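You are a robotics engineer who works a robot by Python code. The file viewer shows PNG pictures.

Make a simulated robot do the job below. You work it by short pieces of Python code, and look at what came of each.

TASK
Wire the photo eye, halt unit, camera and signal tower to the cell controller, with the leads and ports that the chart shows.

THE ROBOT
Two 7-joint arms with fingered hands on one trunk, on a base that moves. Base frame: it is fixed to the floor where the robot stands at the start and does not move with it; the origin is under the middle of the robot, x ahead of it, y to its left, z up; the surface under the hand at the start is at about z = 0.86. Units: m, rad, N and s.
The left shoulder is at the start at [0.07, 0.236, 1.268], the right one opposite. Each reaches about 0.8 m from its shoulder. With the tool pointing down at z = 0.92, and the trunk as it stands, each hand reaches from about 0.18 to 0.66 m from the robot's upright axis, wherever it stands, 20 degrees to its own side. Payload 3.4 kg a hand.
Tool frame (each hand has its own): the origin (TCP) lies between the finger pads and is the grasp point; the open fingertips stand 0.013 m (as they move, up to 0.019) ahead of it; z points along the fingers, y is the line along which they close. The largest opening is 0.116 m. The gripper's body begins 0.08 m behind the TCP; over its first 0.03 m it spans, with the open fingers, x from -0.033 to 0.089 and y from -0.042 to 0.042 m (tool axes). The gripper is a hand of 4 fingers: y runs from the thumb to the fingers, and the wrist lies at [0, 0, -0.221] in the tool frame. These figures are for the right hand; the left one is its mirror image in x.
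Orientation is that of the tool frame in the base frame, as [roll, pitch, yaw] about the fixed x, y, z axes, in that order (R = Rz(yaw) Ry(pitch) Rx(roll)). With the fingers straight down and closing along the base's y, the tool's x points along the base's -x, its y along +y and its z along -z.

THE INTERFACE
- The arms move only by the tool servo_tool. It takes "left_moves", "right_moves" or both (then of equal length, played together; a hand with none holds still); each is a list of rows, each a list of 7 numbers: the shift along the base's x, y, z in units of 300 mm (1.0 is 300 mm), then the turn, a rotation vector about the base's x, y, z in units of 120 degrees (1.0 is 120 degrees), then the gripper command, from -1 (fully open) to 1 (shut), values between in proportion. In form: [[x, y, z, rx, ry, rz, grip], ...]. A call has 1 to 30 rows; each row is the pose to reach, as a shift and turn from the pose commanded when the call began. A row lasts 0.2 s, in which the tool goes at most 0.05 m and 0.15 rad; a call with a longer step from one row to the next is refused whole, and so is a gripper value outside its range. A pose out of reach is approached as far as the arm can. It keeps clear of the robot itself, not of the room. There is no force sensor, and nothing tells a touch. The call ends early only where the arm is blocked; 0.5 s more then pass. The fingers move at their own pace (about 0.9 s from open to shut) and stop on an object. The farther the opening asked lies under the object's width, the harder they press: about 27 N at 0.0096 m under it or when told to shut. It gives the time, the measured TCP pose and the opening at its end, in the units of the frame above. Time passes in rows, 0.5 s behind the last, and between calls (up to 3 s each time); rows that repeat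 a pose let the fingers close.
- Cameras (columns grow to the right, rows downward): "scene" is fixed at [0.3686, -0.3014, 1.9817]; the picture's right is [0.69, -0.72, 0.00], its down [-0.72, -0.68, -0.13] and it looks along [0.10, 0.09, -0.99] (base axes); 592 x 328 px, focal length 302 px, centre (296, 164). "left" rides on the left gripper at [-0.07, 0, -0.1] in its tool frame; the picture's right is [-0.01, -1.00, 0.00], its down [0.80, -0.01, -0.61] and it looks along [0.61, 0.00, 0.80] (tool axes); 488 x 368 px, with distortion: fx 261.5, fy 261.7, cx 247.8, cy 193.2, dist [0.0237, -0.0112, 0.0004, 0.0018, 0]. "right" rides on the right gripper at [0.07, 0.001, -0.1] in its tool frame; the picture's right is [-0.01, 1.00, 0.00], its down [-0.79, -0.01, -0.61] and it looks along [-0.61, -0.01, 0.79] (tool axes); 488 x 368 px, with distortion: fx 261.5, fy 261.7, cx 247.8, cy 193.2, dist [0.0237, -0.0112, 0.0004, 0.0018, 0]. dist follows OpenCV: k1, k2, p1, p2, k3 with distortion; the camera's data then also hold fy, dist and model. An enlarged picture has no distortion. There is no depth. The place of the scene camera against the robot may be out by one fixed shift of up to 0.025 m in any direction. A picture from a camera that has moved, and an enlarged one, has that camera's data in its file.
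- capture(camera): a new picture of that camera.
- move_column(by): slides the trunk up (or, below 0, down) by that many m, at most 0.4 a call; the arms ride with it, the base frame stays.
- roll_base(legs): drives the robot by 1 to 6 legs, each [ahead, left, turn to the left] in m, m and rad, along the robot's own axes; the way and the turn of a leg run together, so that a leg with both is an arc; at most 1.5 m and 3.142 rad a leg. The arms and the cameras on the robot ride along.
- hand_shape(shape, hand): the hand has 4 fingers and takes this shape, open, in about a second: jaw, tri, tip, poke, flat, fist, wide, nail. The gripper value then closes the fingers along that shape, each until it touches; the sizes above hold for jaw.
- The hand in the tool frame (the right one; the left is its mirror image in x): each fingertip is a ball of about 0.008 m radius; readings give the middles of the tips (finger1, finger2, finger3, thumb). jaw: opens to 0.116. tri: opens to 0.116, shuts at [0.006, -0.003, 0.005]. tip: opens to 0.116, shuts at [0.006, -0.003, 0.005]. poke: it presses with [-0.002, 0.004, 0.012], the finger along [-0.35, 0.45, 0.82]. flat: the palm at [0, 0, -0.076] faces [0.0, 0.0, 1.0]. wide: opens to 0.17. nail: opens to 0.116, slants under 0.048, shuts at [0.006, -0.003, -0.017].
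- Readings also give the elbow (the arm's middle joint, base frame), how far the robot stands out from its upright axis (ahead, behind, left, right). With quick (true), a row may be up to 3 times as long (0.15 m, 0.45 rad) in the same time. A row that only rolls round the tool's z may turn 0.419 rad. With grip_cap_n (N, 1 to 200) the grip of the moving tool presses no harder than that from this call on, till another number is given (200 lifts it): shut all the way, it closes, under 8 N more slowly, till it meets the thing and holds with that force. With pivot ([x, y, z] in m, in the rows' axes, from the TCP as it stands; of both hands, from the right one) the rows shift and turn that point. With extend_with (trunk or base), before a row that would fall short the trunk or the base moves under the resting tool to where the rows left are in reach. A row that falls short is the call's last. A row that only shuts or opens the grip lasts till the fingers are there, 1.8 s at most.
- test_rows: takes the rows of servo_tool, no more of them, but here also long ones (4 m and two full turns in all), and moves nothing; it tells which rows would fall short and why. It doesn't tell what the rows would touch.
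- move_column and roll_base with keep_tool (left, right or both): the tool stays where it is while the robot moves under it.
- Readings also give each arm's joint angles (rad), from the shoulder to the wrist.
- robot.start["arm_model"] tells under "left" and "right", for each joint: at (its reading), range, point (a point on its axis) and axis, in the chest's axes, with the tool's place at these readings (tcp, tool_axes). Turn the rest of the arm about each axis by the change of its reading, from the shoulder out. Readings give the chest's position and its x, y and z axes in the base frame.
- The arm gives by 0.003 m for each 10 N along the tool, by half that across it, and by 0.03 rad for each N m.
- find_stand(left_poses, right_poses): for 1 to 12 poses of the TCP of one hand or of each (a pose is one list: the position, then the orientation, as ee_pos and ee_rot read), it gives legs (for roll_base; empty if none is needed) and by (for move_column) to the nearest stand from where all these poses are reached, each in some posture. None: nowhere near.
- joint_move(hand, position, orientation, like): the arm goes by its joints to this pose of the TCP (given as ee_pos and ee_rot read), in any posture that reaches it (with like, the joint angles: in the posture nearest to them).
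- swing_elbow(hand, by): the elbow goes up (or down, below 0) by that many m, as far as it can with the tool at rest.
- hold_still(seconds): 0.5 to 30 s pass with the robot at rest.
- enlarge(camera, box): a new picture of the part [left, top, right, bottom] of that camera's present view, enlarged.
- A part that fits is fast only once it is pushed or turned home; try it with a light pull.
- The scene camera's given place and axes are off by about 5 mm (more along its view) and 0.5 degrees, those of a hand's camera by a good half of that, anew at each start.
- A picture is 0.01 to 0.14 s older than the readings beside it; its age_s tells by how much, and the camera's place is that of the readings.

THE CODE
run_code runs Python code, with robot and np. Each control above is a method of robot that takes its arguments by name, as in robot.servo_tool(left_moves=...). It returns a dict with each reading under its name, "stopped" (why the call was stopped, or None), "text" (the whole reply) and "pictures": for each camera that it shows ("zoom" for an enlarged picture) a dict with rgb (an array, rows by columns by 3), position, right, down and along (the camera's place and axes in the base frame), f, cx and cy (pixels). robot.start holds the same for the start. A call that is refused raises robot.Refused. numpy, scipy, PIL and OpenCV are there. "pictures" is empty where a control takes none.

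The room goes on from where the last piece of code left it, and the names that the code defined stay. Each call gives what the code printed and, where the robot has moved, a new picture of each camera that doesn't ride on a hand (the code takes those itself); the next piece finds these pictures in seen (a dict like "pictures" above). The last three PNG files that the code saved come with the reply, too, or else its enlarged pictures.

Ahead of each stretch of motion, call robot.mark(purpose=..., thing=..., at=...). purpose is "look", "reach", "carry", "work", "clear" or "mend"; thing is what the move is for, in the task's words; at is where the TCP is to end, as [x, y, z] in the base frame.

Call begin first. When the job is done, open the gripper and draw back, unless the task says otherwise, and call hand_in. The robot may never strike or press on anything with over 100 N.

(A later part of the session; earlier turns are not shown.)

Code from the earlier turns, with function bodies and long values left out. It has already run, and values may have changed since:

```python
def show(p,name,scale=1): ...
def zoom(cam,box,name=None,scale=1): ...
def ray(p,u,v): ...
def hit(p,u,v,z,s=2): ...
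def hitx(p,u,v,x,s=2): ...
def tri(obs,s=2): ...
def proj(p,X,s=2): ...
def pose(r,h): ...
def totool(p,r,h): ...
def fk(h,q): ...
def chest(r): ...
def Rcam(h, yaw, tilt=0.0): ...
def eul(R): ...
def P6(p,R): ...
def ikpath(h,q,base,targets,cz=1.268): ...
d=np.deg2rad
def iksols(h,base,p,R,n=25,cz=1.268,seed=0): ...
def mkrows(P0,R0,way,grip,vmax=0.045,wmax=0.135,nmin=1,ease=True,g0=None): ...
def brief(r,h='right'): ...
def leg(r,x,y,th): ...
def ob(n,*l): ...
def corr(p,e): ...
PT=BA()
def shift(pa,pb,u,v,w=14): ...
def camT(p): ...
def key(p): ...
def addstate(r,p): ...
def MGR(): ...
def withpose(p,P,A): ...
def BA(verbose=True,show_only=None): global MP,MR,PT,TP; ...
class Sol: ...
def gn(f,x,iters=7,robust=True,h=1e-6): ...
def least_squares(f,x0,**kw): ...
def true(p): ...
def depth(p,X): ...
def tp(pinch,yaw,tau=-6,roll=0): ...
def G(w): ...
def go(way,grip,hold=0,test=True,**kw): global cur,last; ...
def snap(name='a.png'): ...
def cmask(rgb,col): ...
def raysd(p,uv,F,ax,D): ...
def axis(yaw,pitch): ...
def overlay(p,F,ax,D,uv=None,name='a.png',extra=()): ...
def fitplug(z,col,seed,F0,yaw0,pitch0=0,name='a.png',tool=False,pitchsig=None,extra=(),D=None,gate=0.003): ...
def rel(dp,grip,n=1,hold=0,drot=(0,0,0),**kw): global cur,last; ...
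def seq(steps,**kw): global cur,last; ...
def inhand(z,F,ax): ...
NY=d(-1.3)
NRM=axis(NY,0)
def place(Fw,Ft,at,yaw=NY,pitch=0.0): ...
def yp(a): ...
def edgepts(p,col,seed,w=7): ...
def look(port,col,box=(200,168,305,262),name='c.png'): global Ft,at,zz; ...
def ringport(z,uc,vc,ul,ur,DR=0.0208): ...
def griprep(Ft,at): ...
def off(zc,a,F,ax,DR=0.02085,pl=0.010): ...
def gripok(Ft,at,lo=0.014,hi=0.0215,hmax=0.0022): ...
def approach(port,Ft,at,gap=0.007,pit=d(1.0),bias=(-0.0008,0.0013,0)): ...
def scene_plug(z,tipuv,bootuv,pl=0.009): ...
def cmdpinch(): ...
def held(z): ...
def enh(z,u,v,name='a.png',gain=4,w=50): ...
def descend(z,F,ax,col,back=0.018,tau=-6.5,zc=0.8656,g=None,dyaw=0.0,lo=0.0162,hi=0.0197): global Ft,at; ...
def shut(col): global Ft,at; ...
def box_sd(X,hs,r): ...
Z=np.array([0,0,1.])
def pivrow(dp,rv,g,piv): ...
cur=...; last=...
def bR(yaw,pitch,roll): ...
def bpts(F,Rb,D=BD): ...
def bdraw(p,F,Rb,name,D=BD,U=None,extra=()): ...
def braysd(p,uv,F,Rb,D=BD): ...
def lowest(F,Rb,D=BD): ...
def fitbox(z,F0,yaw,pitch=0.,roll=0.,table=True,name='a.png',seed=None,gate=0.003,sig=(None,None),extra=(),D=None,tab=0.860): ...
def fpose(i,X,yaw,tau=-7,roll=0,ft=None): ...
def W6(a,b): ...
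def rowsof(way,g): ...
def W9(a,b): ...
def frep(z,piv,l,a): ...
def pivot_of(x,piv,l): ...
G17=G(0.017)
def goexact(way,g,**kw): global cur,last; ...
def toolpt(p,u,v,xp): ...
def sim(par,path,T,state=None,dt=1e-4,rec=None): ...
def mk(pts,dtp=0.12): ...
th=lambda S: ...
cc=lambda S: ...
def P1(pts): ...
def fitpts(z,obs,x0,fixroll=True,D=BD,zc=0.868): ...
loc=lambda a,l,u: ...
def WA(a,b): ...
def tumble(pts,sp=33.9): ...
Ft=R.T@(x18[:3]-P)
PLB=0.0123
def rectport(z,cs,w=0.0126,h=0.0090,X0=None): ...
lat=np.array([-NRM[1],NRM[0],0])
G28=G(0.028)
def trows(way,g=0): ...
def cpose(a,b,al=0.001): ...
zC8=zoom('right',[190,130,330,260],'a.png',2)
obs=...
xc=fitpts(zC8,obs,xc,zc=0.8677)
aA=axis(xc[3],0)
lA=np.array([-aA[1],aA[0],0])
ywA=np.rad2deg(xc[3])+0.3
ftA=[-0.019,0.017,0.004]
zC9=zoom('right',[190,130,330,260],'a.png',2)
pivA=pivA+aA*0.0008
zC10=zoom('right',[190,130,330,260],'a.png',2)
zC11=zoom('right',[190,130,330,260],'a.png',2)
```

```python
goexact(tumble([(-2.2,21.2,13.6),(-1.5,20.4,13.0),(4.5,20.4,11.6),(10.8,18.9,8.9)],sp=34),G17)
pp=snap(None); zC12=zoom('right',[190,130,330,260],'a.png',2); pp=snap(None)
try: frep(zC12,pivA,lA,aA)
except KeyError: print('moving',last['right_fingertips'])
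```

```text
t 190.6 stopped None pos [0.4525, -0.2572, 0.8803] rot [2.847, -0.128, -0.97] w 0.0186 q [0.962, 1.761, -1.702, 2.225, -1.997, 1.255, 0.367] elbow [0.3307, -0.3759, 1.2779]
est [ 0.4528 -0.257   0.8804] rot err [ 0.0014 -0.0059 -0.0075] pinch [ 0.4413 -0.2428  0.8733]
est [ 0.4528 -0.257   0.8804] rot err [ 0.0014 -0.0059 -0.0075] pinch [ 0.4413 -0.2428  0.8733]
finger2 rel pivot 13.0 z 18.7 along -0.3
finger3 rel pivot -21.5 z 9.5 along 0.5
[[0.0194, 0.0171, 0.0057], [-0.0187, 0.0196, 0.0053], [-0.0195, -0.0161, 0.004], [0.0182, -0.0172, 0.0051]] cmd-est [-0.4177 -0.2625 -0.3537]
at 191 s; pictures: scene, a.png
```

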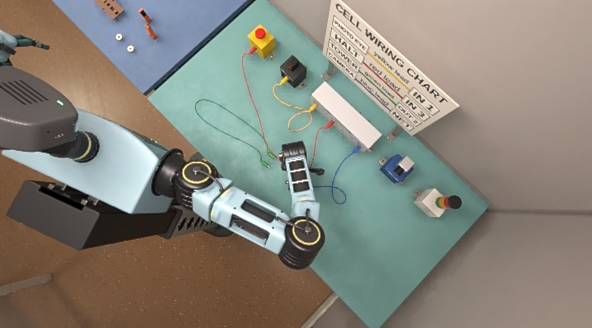

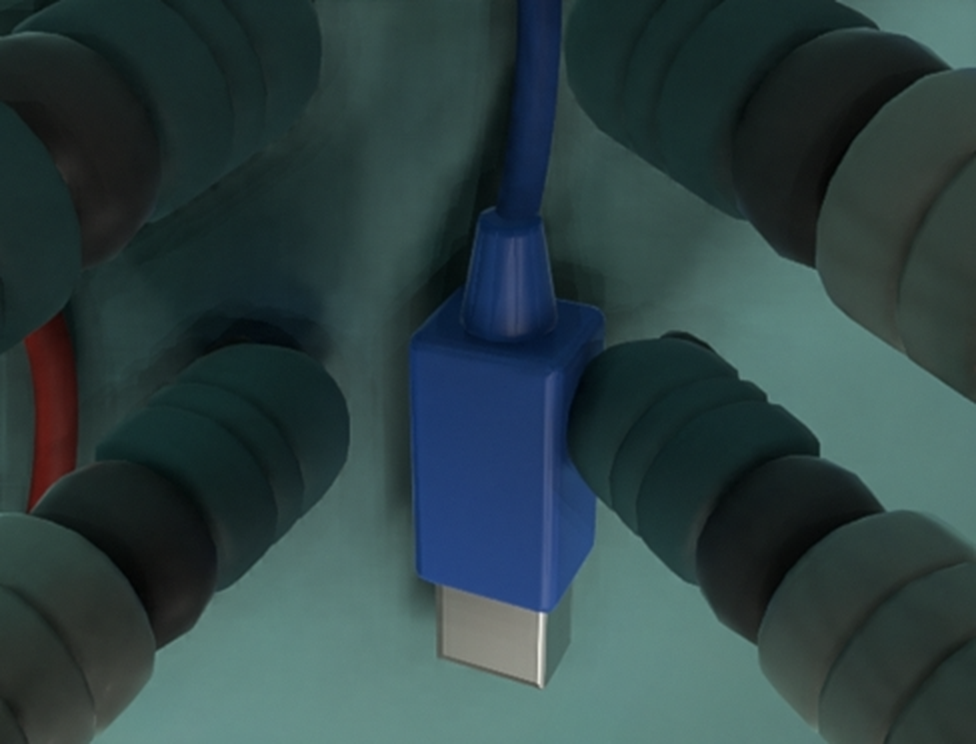

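```python
w=[fpose(1,WA(11.5,18.3),ywA,tau=-7.5,roll=18.3,ft=ftA)]
goexact(w*2,1,grip_cap_n=4)
pp=snap(None); zC13=zoom('right',[190,130,330,260],'a.png',2); pp=snap(None)
try: frep(zC13,pivA,lA,aA)
except KeyError: print('moving',last['right_fingertips'])
```

```text
t 191.7 stopped None pos [0.4515, -0.2585, 0.8781] rot [2.826, -0.127, -0.968] w 0.0017 q [0.958, 1.744, -1.702, 2.213, -1.99, 1.274, 0.368] elbow [0.3323, -0.3775, 1.2778]
est [ 0.452  -0.2584  0.8783] rot err [ 0.0006 -0.0057 -0.0095] pinch [ 0.4403 -0.2443  0.8712]
est [ 0.452  -0.2584  0.8783] rot err [ 0.0006 -0.0057 -0.0095] pinch [ 0.4403 -0.2443  0.8712]
finger2 rel pivot 13.1 z 17.2 along -1.1
finger3 rel pivot -14.6 z 8.9 along -1.1
[[0.0187, 0.007, 0.0049], [-0.0185, 0.0183, 0.0047], [-0.0186, -0.0106, 0.004], [0.0193, -0.0064, 0.0052]] cmd-est [-0.0986  0.7828  0.7469]
at 192 s; pictures: scene, a.png
```

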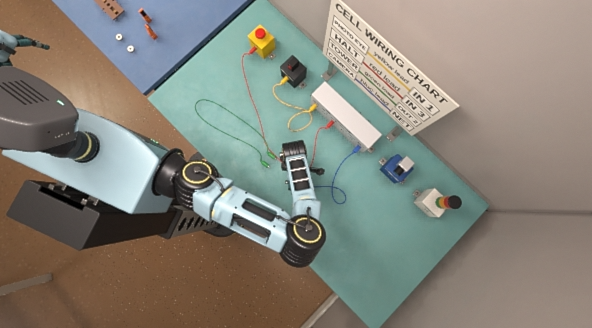

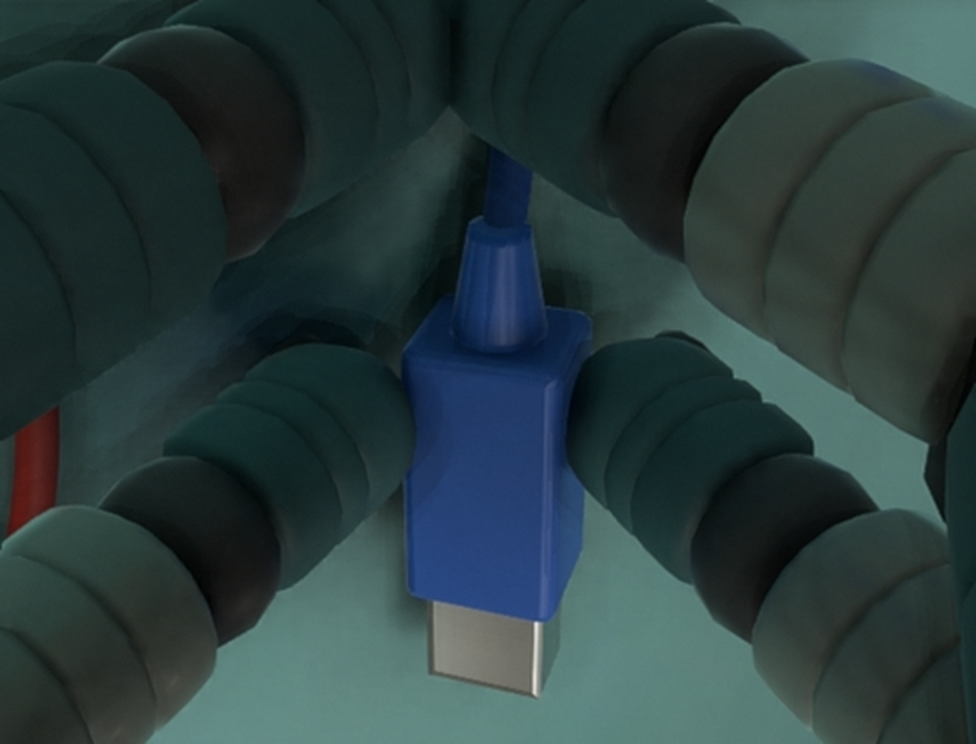

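```python
ftA=[-0.0188,0.018,0.0047]
goexact(tumble([(15.8,15.5,8.0),(18.6,12.4,7.9),(20.6,9.4,7.6),(21.2,6.9,6.9)],sp=29.0),1)
pp=snap(None); zC14=zoom('right',[190,130,330,260],'a.png',2); pp=snap(None)
try: frep(zC14,pivA,lA,aA)
except KeyError: print('moving',last['right_fingertips'])
```

```text
t 193.2 stopped None pos [0.4435, -0.2641, 0.876] rot [-3.139, -0.133, -1.006] w 0.0021 q [0.97, 2.011, -1.862, 2.358, -2.231, 0.862, 0.401] elbow [0.2695, -0.3826, 1.313]
est [ 0.4432 -0.263   0.8765] rot err [-0.001  -0.0028 -0.0066] pinch [ 0.4335 -0.2476  0.869 ]
est [ 0.4432 -0.263   0.8765] rot err [-0.001  -0.0028 -0.0066] pinch [ 0.4335 -0.2476  0.869 ]
finger2 rel pivot 21.7 z 10.2 along 0.0
finger3 rel pivot -5.8 z 10.0 along 0.8
[[0.0195, 0.0064, 0.0033], [-0.0188, 0.0184, 0.0038], [-0.0196, -0.0091, 0.0039], [0.019, -0.0066, 0.0039]] cmd-est [ 0.1233  0.2964 -2.4812]
at 193 s; pictures: scene, a.png
```

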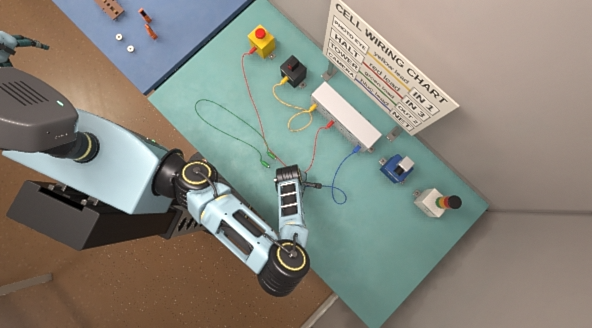

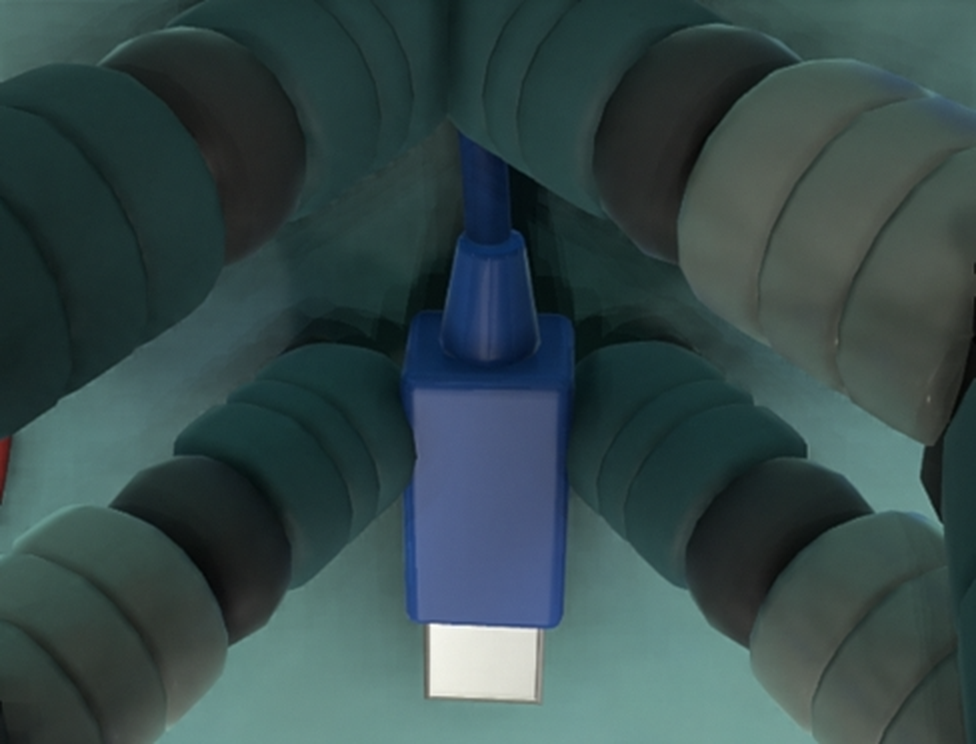

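```python
robot.mark(purpose='reach',thing='blue lead, second plug',at=[float(v) for v in cur[0]])
rel([0,0,0],1,hold=0,grip_cap_n=200)
pp=snap(None); zC15=zoom('right',[205,160,315,260],'a.png',2); pp=snap(None)
print(last['right_fingertips'])
P,R=TP[key(zC15)]
x18=fitbox(zC15,P+R@(Ft+[-0.0006,0.0005,0]),d(ywA),0,0,name='c.png',seed=(490,400),table=False,sig=(0.015,0.05))
Ft=R.T@(x18[:3]-P); Rt=R.T@bR(*x18[3:]); at=Rt[:,0]; griprep(Ft,at); print(Ft,at,Rt[:,1])
```

```text
t 193.8 stopped None pos [0.4432, -0.2643, 0.8764] rot [-3.141, -0.133, -1.006] w 0.0035 q [0.97, 2.011, -1.862, 2.356, -2.231, 0.862, 0.401] elbow [0.2695, -0.3826, 1.313]
est [ 0.4429 -0.2639  0.8755] rot err [-0.0016 -0.0007 -0.0063] pinch [ 0.4332 -0.2486  0.868 ]
est [ 0.4429 -0.2639  0.8755] rot err [-0.0016 -0.0007 -0.0063] pinch [ 0.4332 -0.2486  0.868 ]
[[0.0182, 0.0054, 0.004], [-0.0185, 0.017, 0.0044], [-0.0188, -0.0072, 0.0039], [0.0191, -0.004, 0.0028]]
front [ 0.4195 -0.2353  0.8678] yaw 122.4 pitch 0.1 roll 2.9 res 0.32 351 482
pinch 18.6 mm behind front; axis off: y 4.4, z(beyond tips) 0.3 mm; skew 0.0
[-0.0374  0.0044  0.0028] [-0.9909  0.0008 -0.1348] [ 0.0077  0.9987 -0.0504]
at 194 s; pictures: scene, a.png, c.png
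```

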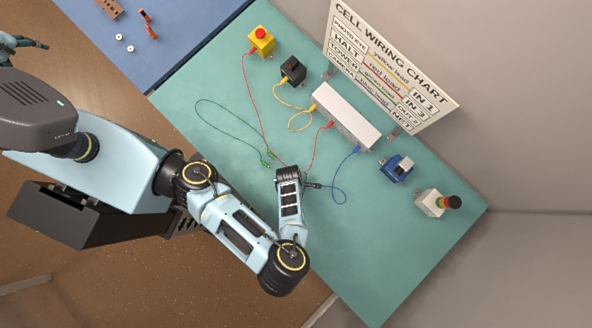

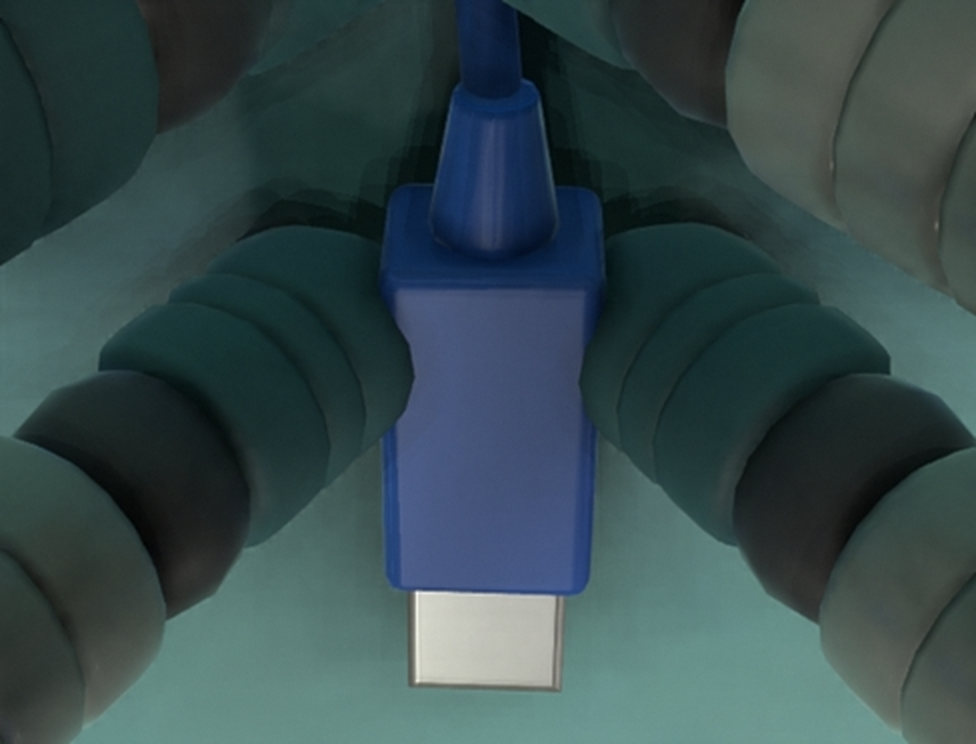

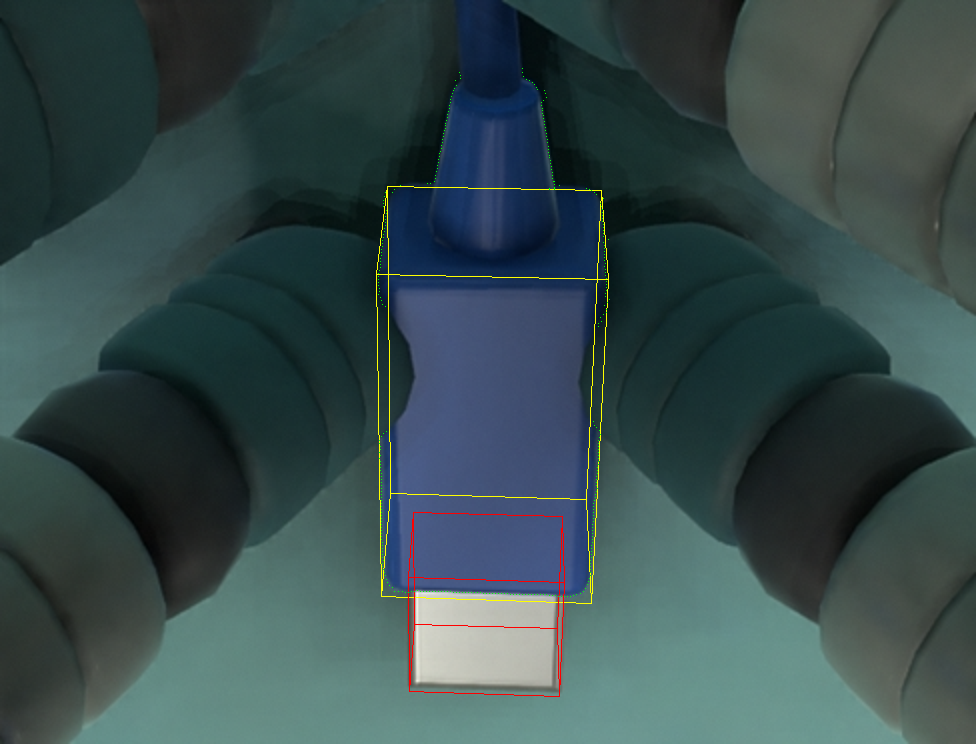

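```python
zl=zoom('scene',[378,150,422,186],'c.png',2)
def placeb(Fw,pitch,roll=0.0):
    Rw=bR(NY,pitch,roll); R=Rw@Rt.T; return np.array(Fw)-R@Ft,R
bias=np.array([0.0,-0.0003,0.002]); port=PT['cam'].copy(); port[2]=0.905
pre=[placeb(port+bias-NRM*(PLB+0.007+0.025)+Z*0.003,d(1.3),d(0.8)),placeb(port+bias-NRM*(PLB+0.007),d(1.3),d(0.8))]
robot.mark(purpose='carry',thing='blue plug to the camera port',at=[float(v) for v in pre[1][0]])
go([tp([0.436,-0.255,0.885],120,-7.5),tp([0.455,-0.30,0.915],100,-7.5),tp([0.53,-0.43,0.925],35,-7)]+pre,1,vmax=0.035)
pp=snap('b.png'); zK1=zoom('right',[225,215,295,285],'a.png',2); pp=snap(None)
```

```text
t 198.2 stopped None pos [0.6343, -0.4815, 0.9134] rot [-3.106, -0.114, 3.107] w 0.0031 q [1.103, 1.435, -1.587, 0.763, -1.328, 1.295, 1.244] elbow [0.4003, -0.3431, 1.2339]
18 rows; want [ 0.6329 -0.4806  0.9141]
est [ 0.6334 -0.4812  0.9133] rot err [ 0.0017  0.0006 -0.0052] pinch [ 0.6517 -0.4819  0.9062]
est [ 0.6334 -0.4812  0.9133] rot err [ 0.0017  0.0006 -0.0052] pinch [ 0.6517 -0.4819  0.9062]
at 198 s; pictures: scene, c.png, b.png, a.png
```

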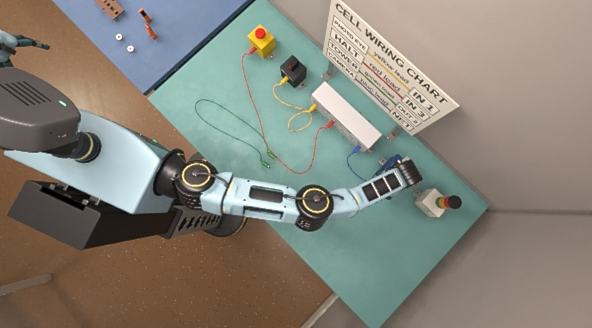

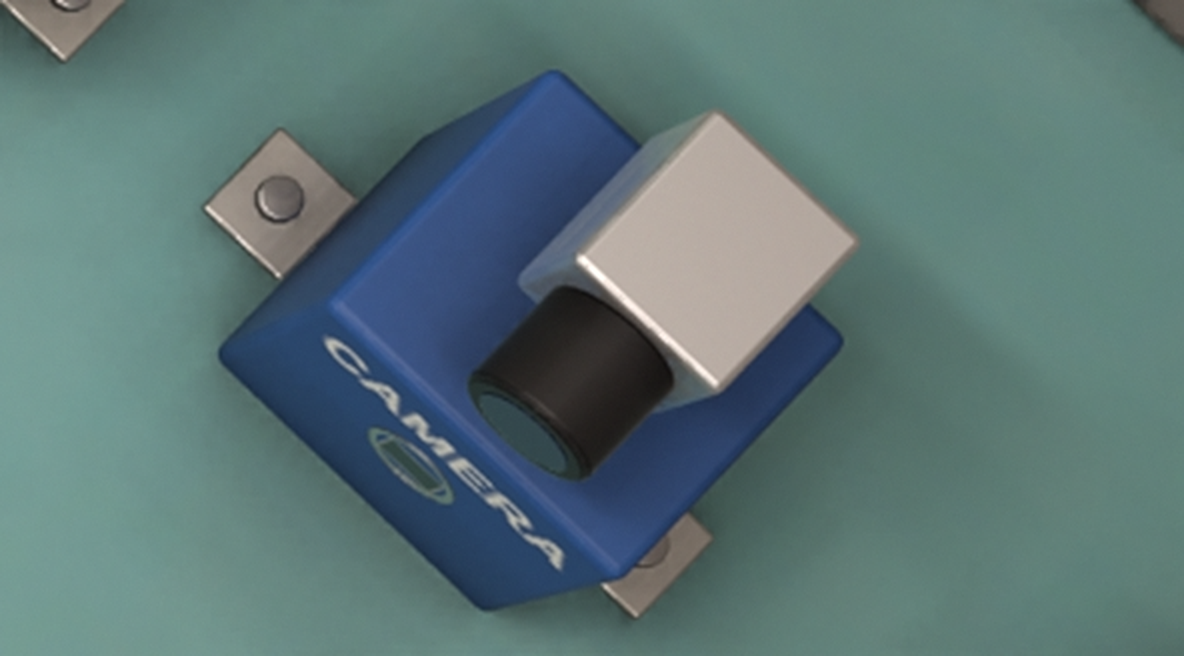

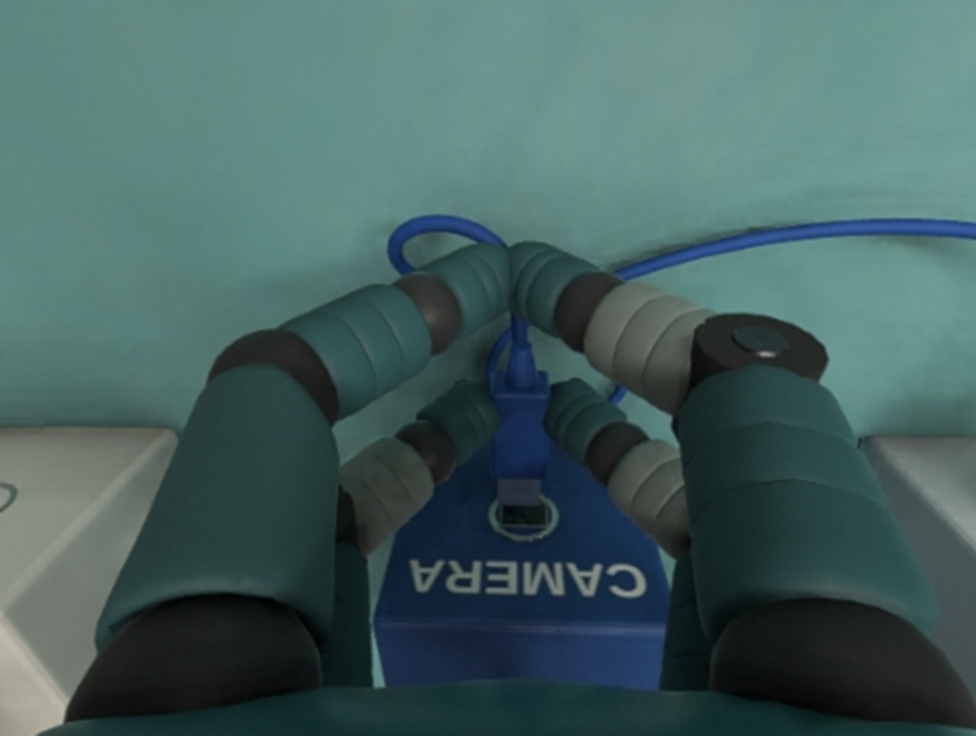

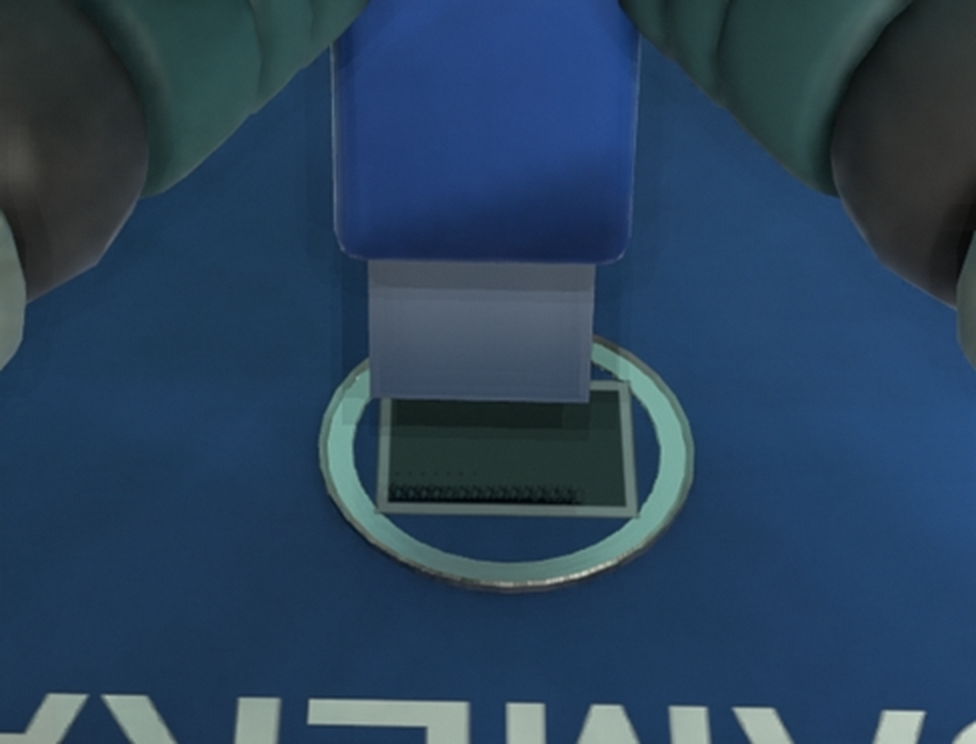

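```python
robot.mark(purpose='work',thing='blue plug into the camera port',at=[0.653,-0.480,0.913])
seq([(NRM*0.003+lat*0.0015-Z*0.0002,1),(NRM*0.0055+lat*0.0015-Z*0.0003,1)])
pp=snap(None); zK2=zoom('right',[225,215,295,285],'a.png',2)
```

```text
t 199.8 stopped None pos [0.638, -0.4787, 0.9143] rot [-3.105, -0.113, 3.109] w 0.0031 q [1.108, 1.414, -1.581, 0.744, -1.337, 1.3, 1.246] elbow [0.4057, -0.3372, 1.2325]
est [ 0.6382 -0.4787  0.9137] rot err [ 0.0009  0.0006 -0.0039] pinch [ 0.6565 -0.4794  0.9066]
at 200 s; pictures: scene, a.png
```

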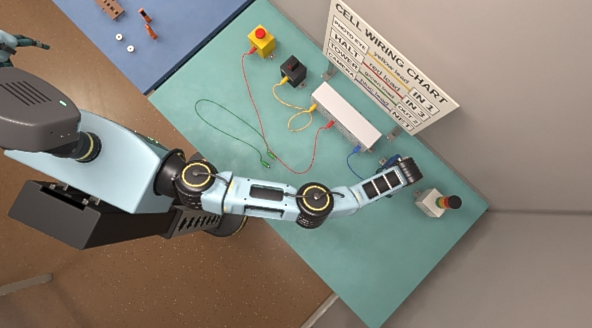

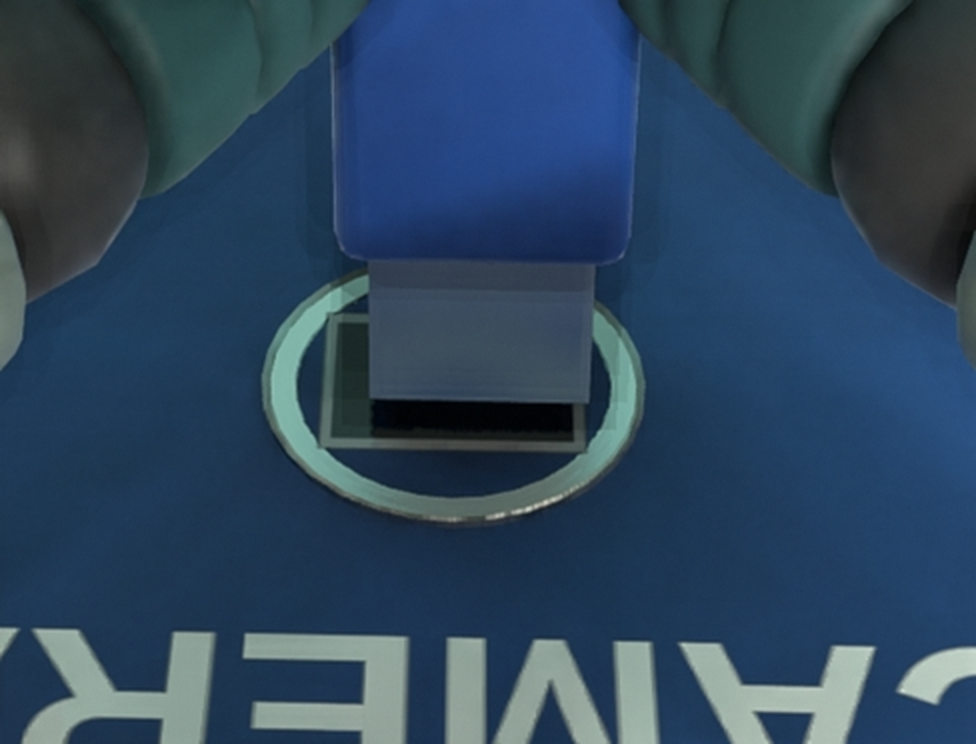

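```python
seq([(NRM*0.0012+lat*-0.0012-Z*0.0002,1)])
pp=snap(None); zK3=zoom('right',[225,215,295,285],'a.png',2)
```

```text
t 200.5 stopped None pos [0.6394, -0.4804, 0.912] rot [-3.108, -0.112, 3.109] w 0.0031 q [1.105, 1.395, -1.581, 0.707, -1.33, 1.302, 1.229] elbow [0.4091, -0.3328, 1.2347]
est [ 0.6398 -0.4794  0.912 ] rot err [ 0.0029  0.0002 -0.0042] pinch [ 0.6581 -0.4801  0.9049]
at 201 s; pictures: scene, a.png
```

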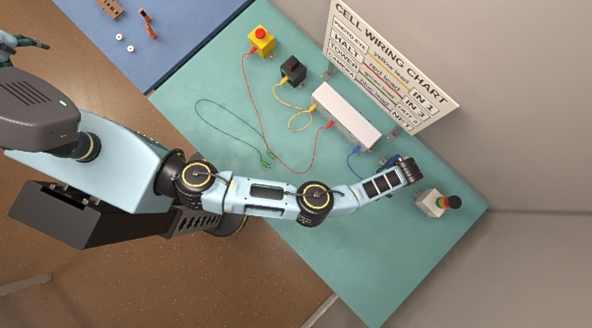

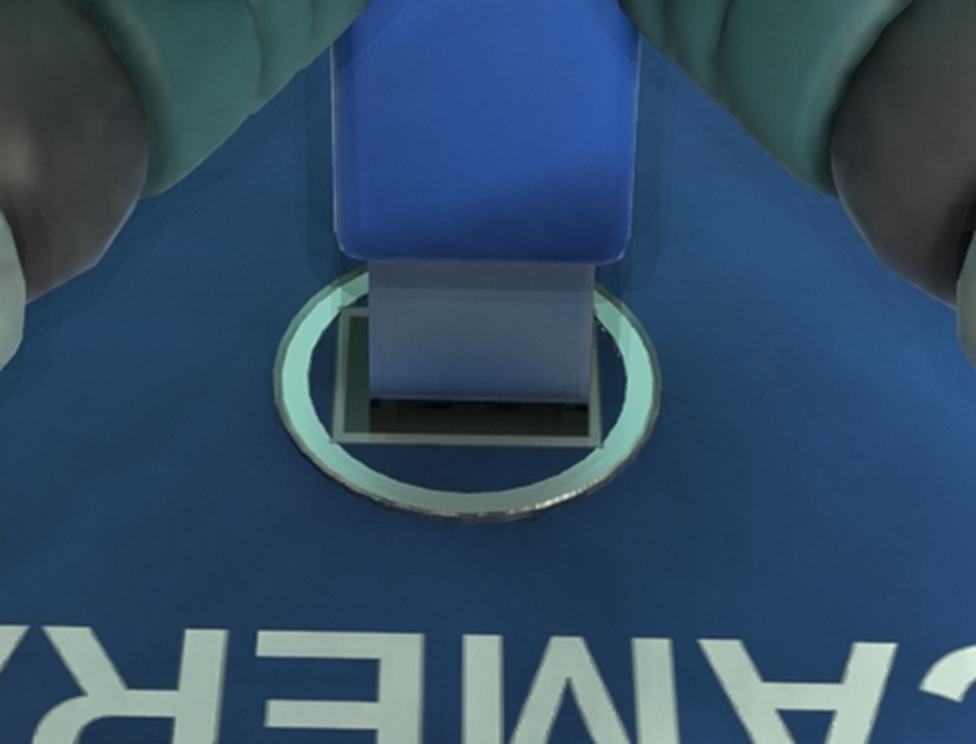

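```python
seq([(NRM*0.0002+lat*-0.0006+Z*0.0014,1)])
pp=snap(None); zK4=zoom('right',[225,215,295,285],'a.png',2)
```

```text
t 201.1 stopped None pos [0.6396, -0.4812, 0.9133] rot [-3.105, -0.113, 3.109] w 0.0031 q [1.107, 1.395, -1.58, 0.702, -1.33, 1.306, 1.225] elbow [0.4091, -0.3328, 1.2347]
est [ 0.6396 -0.4809  0.9137] rot err [ 0.0007  0.0005 -0.0048] pinch [ 0.6579 -0.4817  0.9066]
at 201 s; pictures: scene, a.png
```

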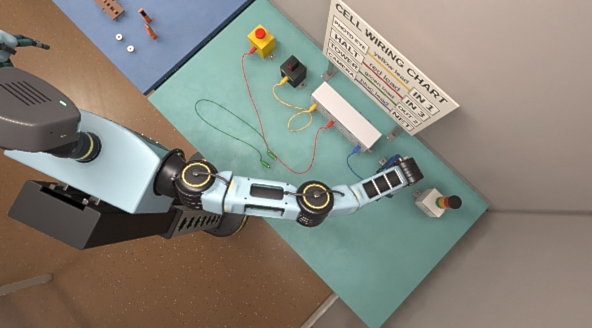

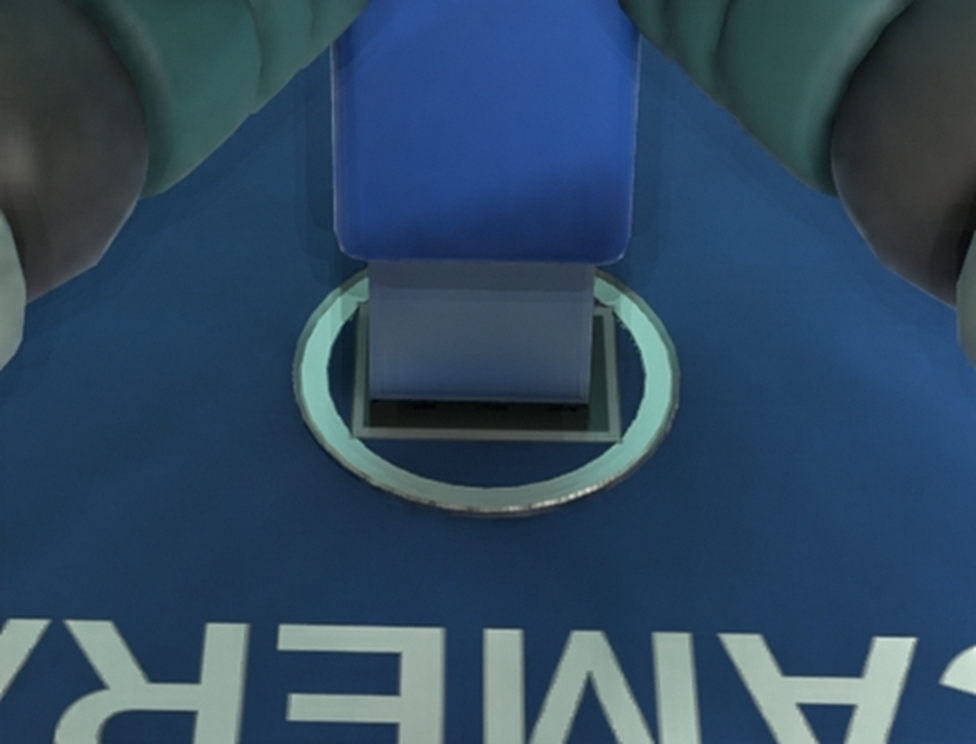

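```python
seq([(NRM*0.0004+Z*0.001,1),(NRM*0.003+lat*0.0001+Z*0.001,1)])
pp=snap(None); zK5=zoom('right',[225,215,295,285],'a.png',2); print('lag',(cur[0]-np.array(last['right_ee_pos']))*1000)
```

```text
t 201.8 stopped None pos [0.641, -0.4818, 0.914] rot [-3.105, -0.113, 3.109] w 0.0031 q [1.11, 1.381, -1.578, 0.679, -1.333, 1.312, 1.216] elbow [0.4138, -0.3347, 1.2315]
est [ 0.6411 -0.4816  0.914 ] rot err [ 0.0005 -0.0002 -0.0042] pinch [ 0.6594 -0.4824  0.907 ]
lag [1.8003 0.7934 2.0083]
at 202 s; pictures: scene, a.png
```

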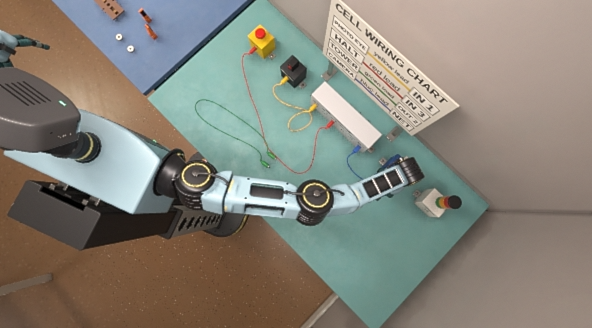

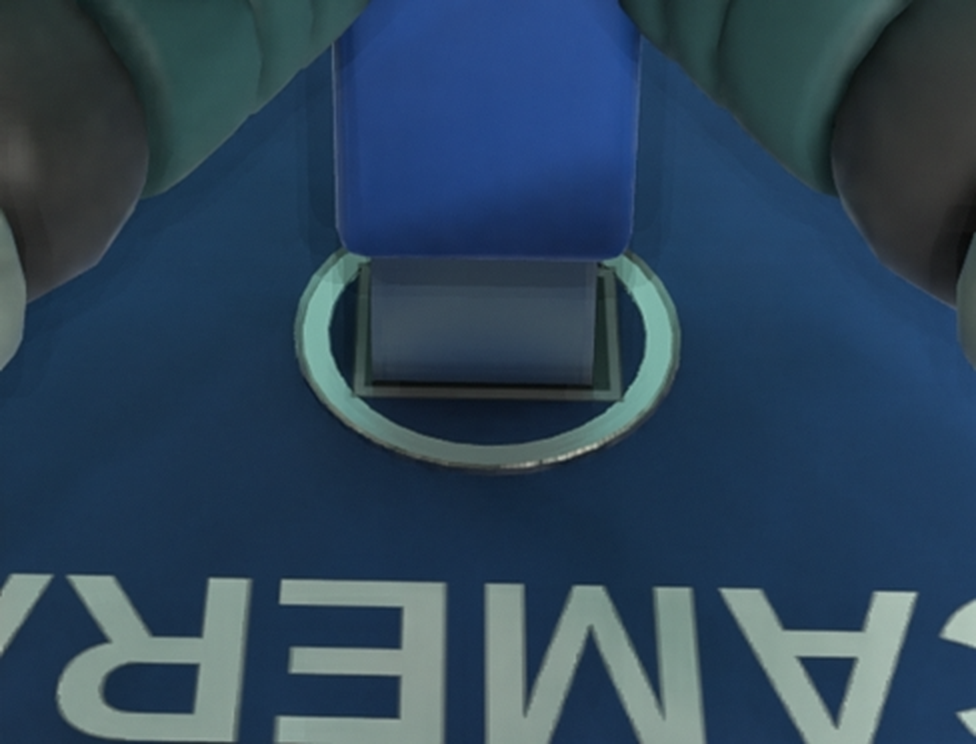

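```python
seq([(NRM*0.0025,1),(NRM*0.0055+lat*0.0001-Z*0.0003,1)])
lag=(cur[0]-np.array(last['right_ee_pos']))*1000; print('lag',lag)
if lag[0]<4:
    seq([(NRM*0.0035,1),(NRM*0.007-Z*0.0003,1),(NRM*0.0103-Z*0.0006,1),(NRM*0.0133-Z*0.0008,1)])
pp=snap('b.png'); zK6=zoom('right',[225,205,295,275],'a.png',2)
print('lag',(cur[0]-np.array(last['right_ee_pos']))*1000)
```

```text
t 202.6 stopped None pos [0.6454, -0.4813, 0.9154] rot [-3.106, -0.118, 3.107] w 0.0031 q [1.115, 1.351, -1.574, 0.632, -1.337, 1.325, 1.203] elbow [0.4198, -0.3272, 1.2261]
lag [2.9012 0.2686 0.3083]
t 204.0 stopped None pos [0.6536, -0.4814, 0.9138] rot [-3.104, -0.12, 3.11] w 0.0033 q [1.121, 1.225, -1.566, 0.412, -1.33, 1.361, 1.108] elbow [0.4396, -0.3061, 1.2154]
est [ 0.6533 -0.4812  0.9141] rot err [ 0.0003  0.0083 -0.0028] pinch [ 0.6716 -0.482   0.9069]
lag [7.9978 0.0669 1.1083]
at 204 s; pictures: scene, b.png, a.png
```

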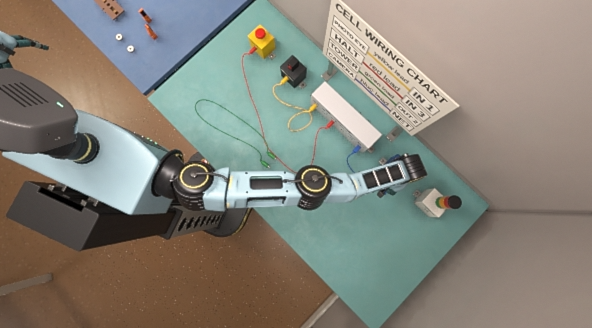

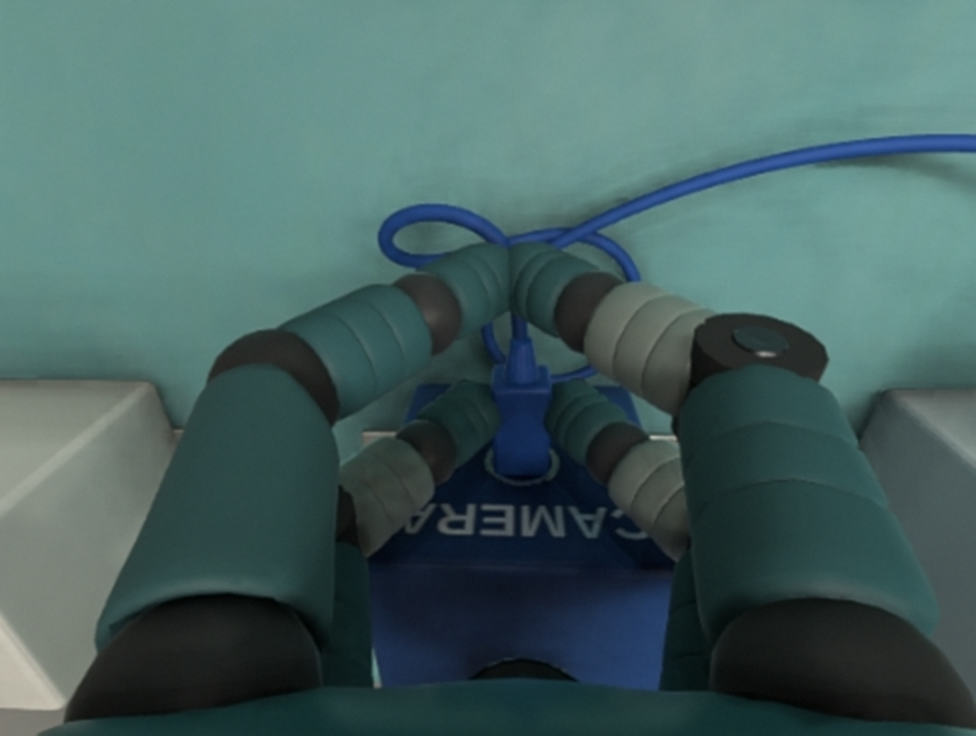

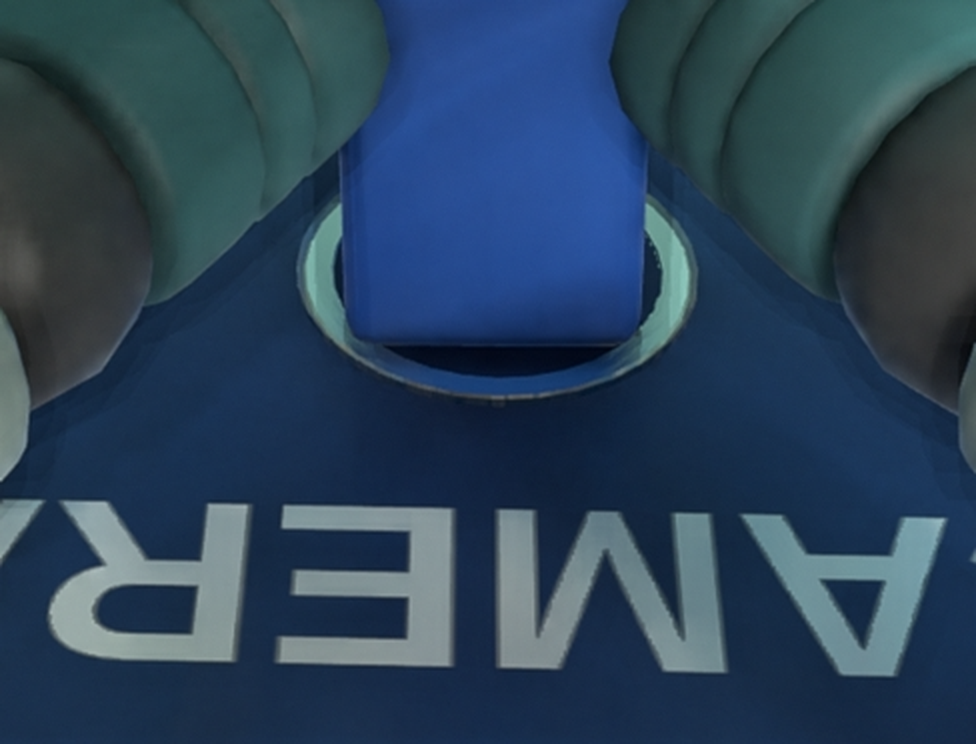

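```python
seq([(NRM*0.001,1),(-NRM*0.003+Z*0.0002,1),(-NRM*0.007+Z*0.0003,1),(-NRM*0.0105+Z*0.0003,1)])
pp=snap(None); zK7=zoom('right',[225,205,295,275],'b.png',2); print('lag',(cur[0]-np.array(last['right_ee_pos']))*1000)
```

```text
t 205.6 stopped None pos [0.6523, -0.4812, 0.9151] rot [-3.105, -0.112, 3.109] w 0.0033 q [1.117, 1.316, -1.566, 0.574, -1.337, 1.333, 1.178] elbow [0.4279, -0.3208, 1.225]
est [ 0.6521 -0.4812  0.9146] rot err [ 0.0007  0.0004 -0.0041] pinch [ 0.6704 -0.482   0.9075]
lag [-1.1995  0.1051  0.1083]
at 206 s; pictures: scene, b.png
```

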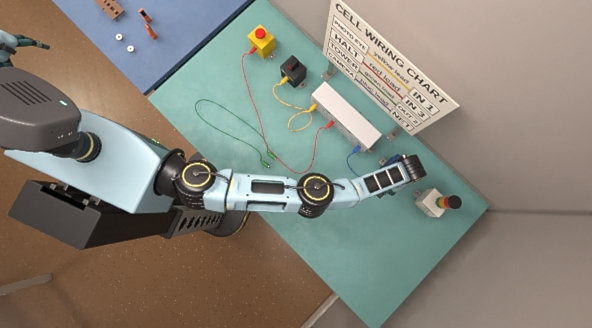

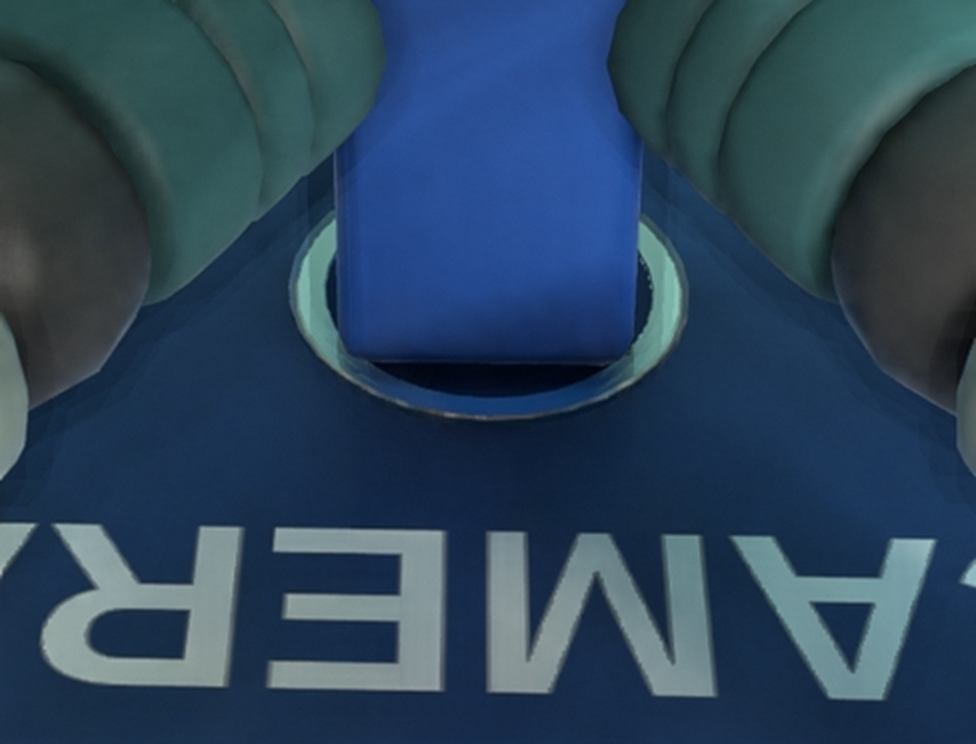

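```python
robot.mark(purpose='clear',thing='blue plug at the camera',at=[0.635,-0.478,0.95])
seq([(NRM*0.002,G28),(NRM*0.002+lat*0.0025,G28),(lat*0.004+Z*0.012,G28),(-NRM*0.014+lat*0.004+Z*0.03,G28)])
pK=snap('b.png'); zK8=zoom('right',[215,160,315,260],'a.png',2)
zs=zoom('scene',[185,85,345,195],'c.png',2)
```

```text
t 207.1 stopped None pos [0.6362, -0.477, 0.9445] rot [-3.102, -0.114, 3.108] w 0.0287 q [1.178, 1.491, -1.55, 0.855, -1.417, 1.37, 1.299] elbow [0.3892, -0.3489, 1.2466]
est [ 0.6366 -0.4767  0.9439] rot err [-0.0024  0.0004 -0.0049] pinch [ 0.6549 -0.4775  0.9368]
at 207 s; pictures: scene, b.png, a.png, c.png
```

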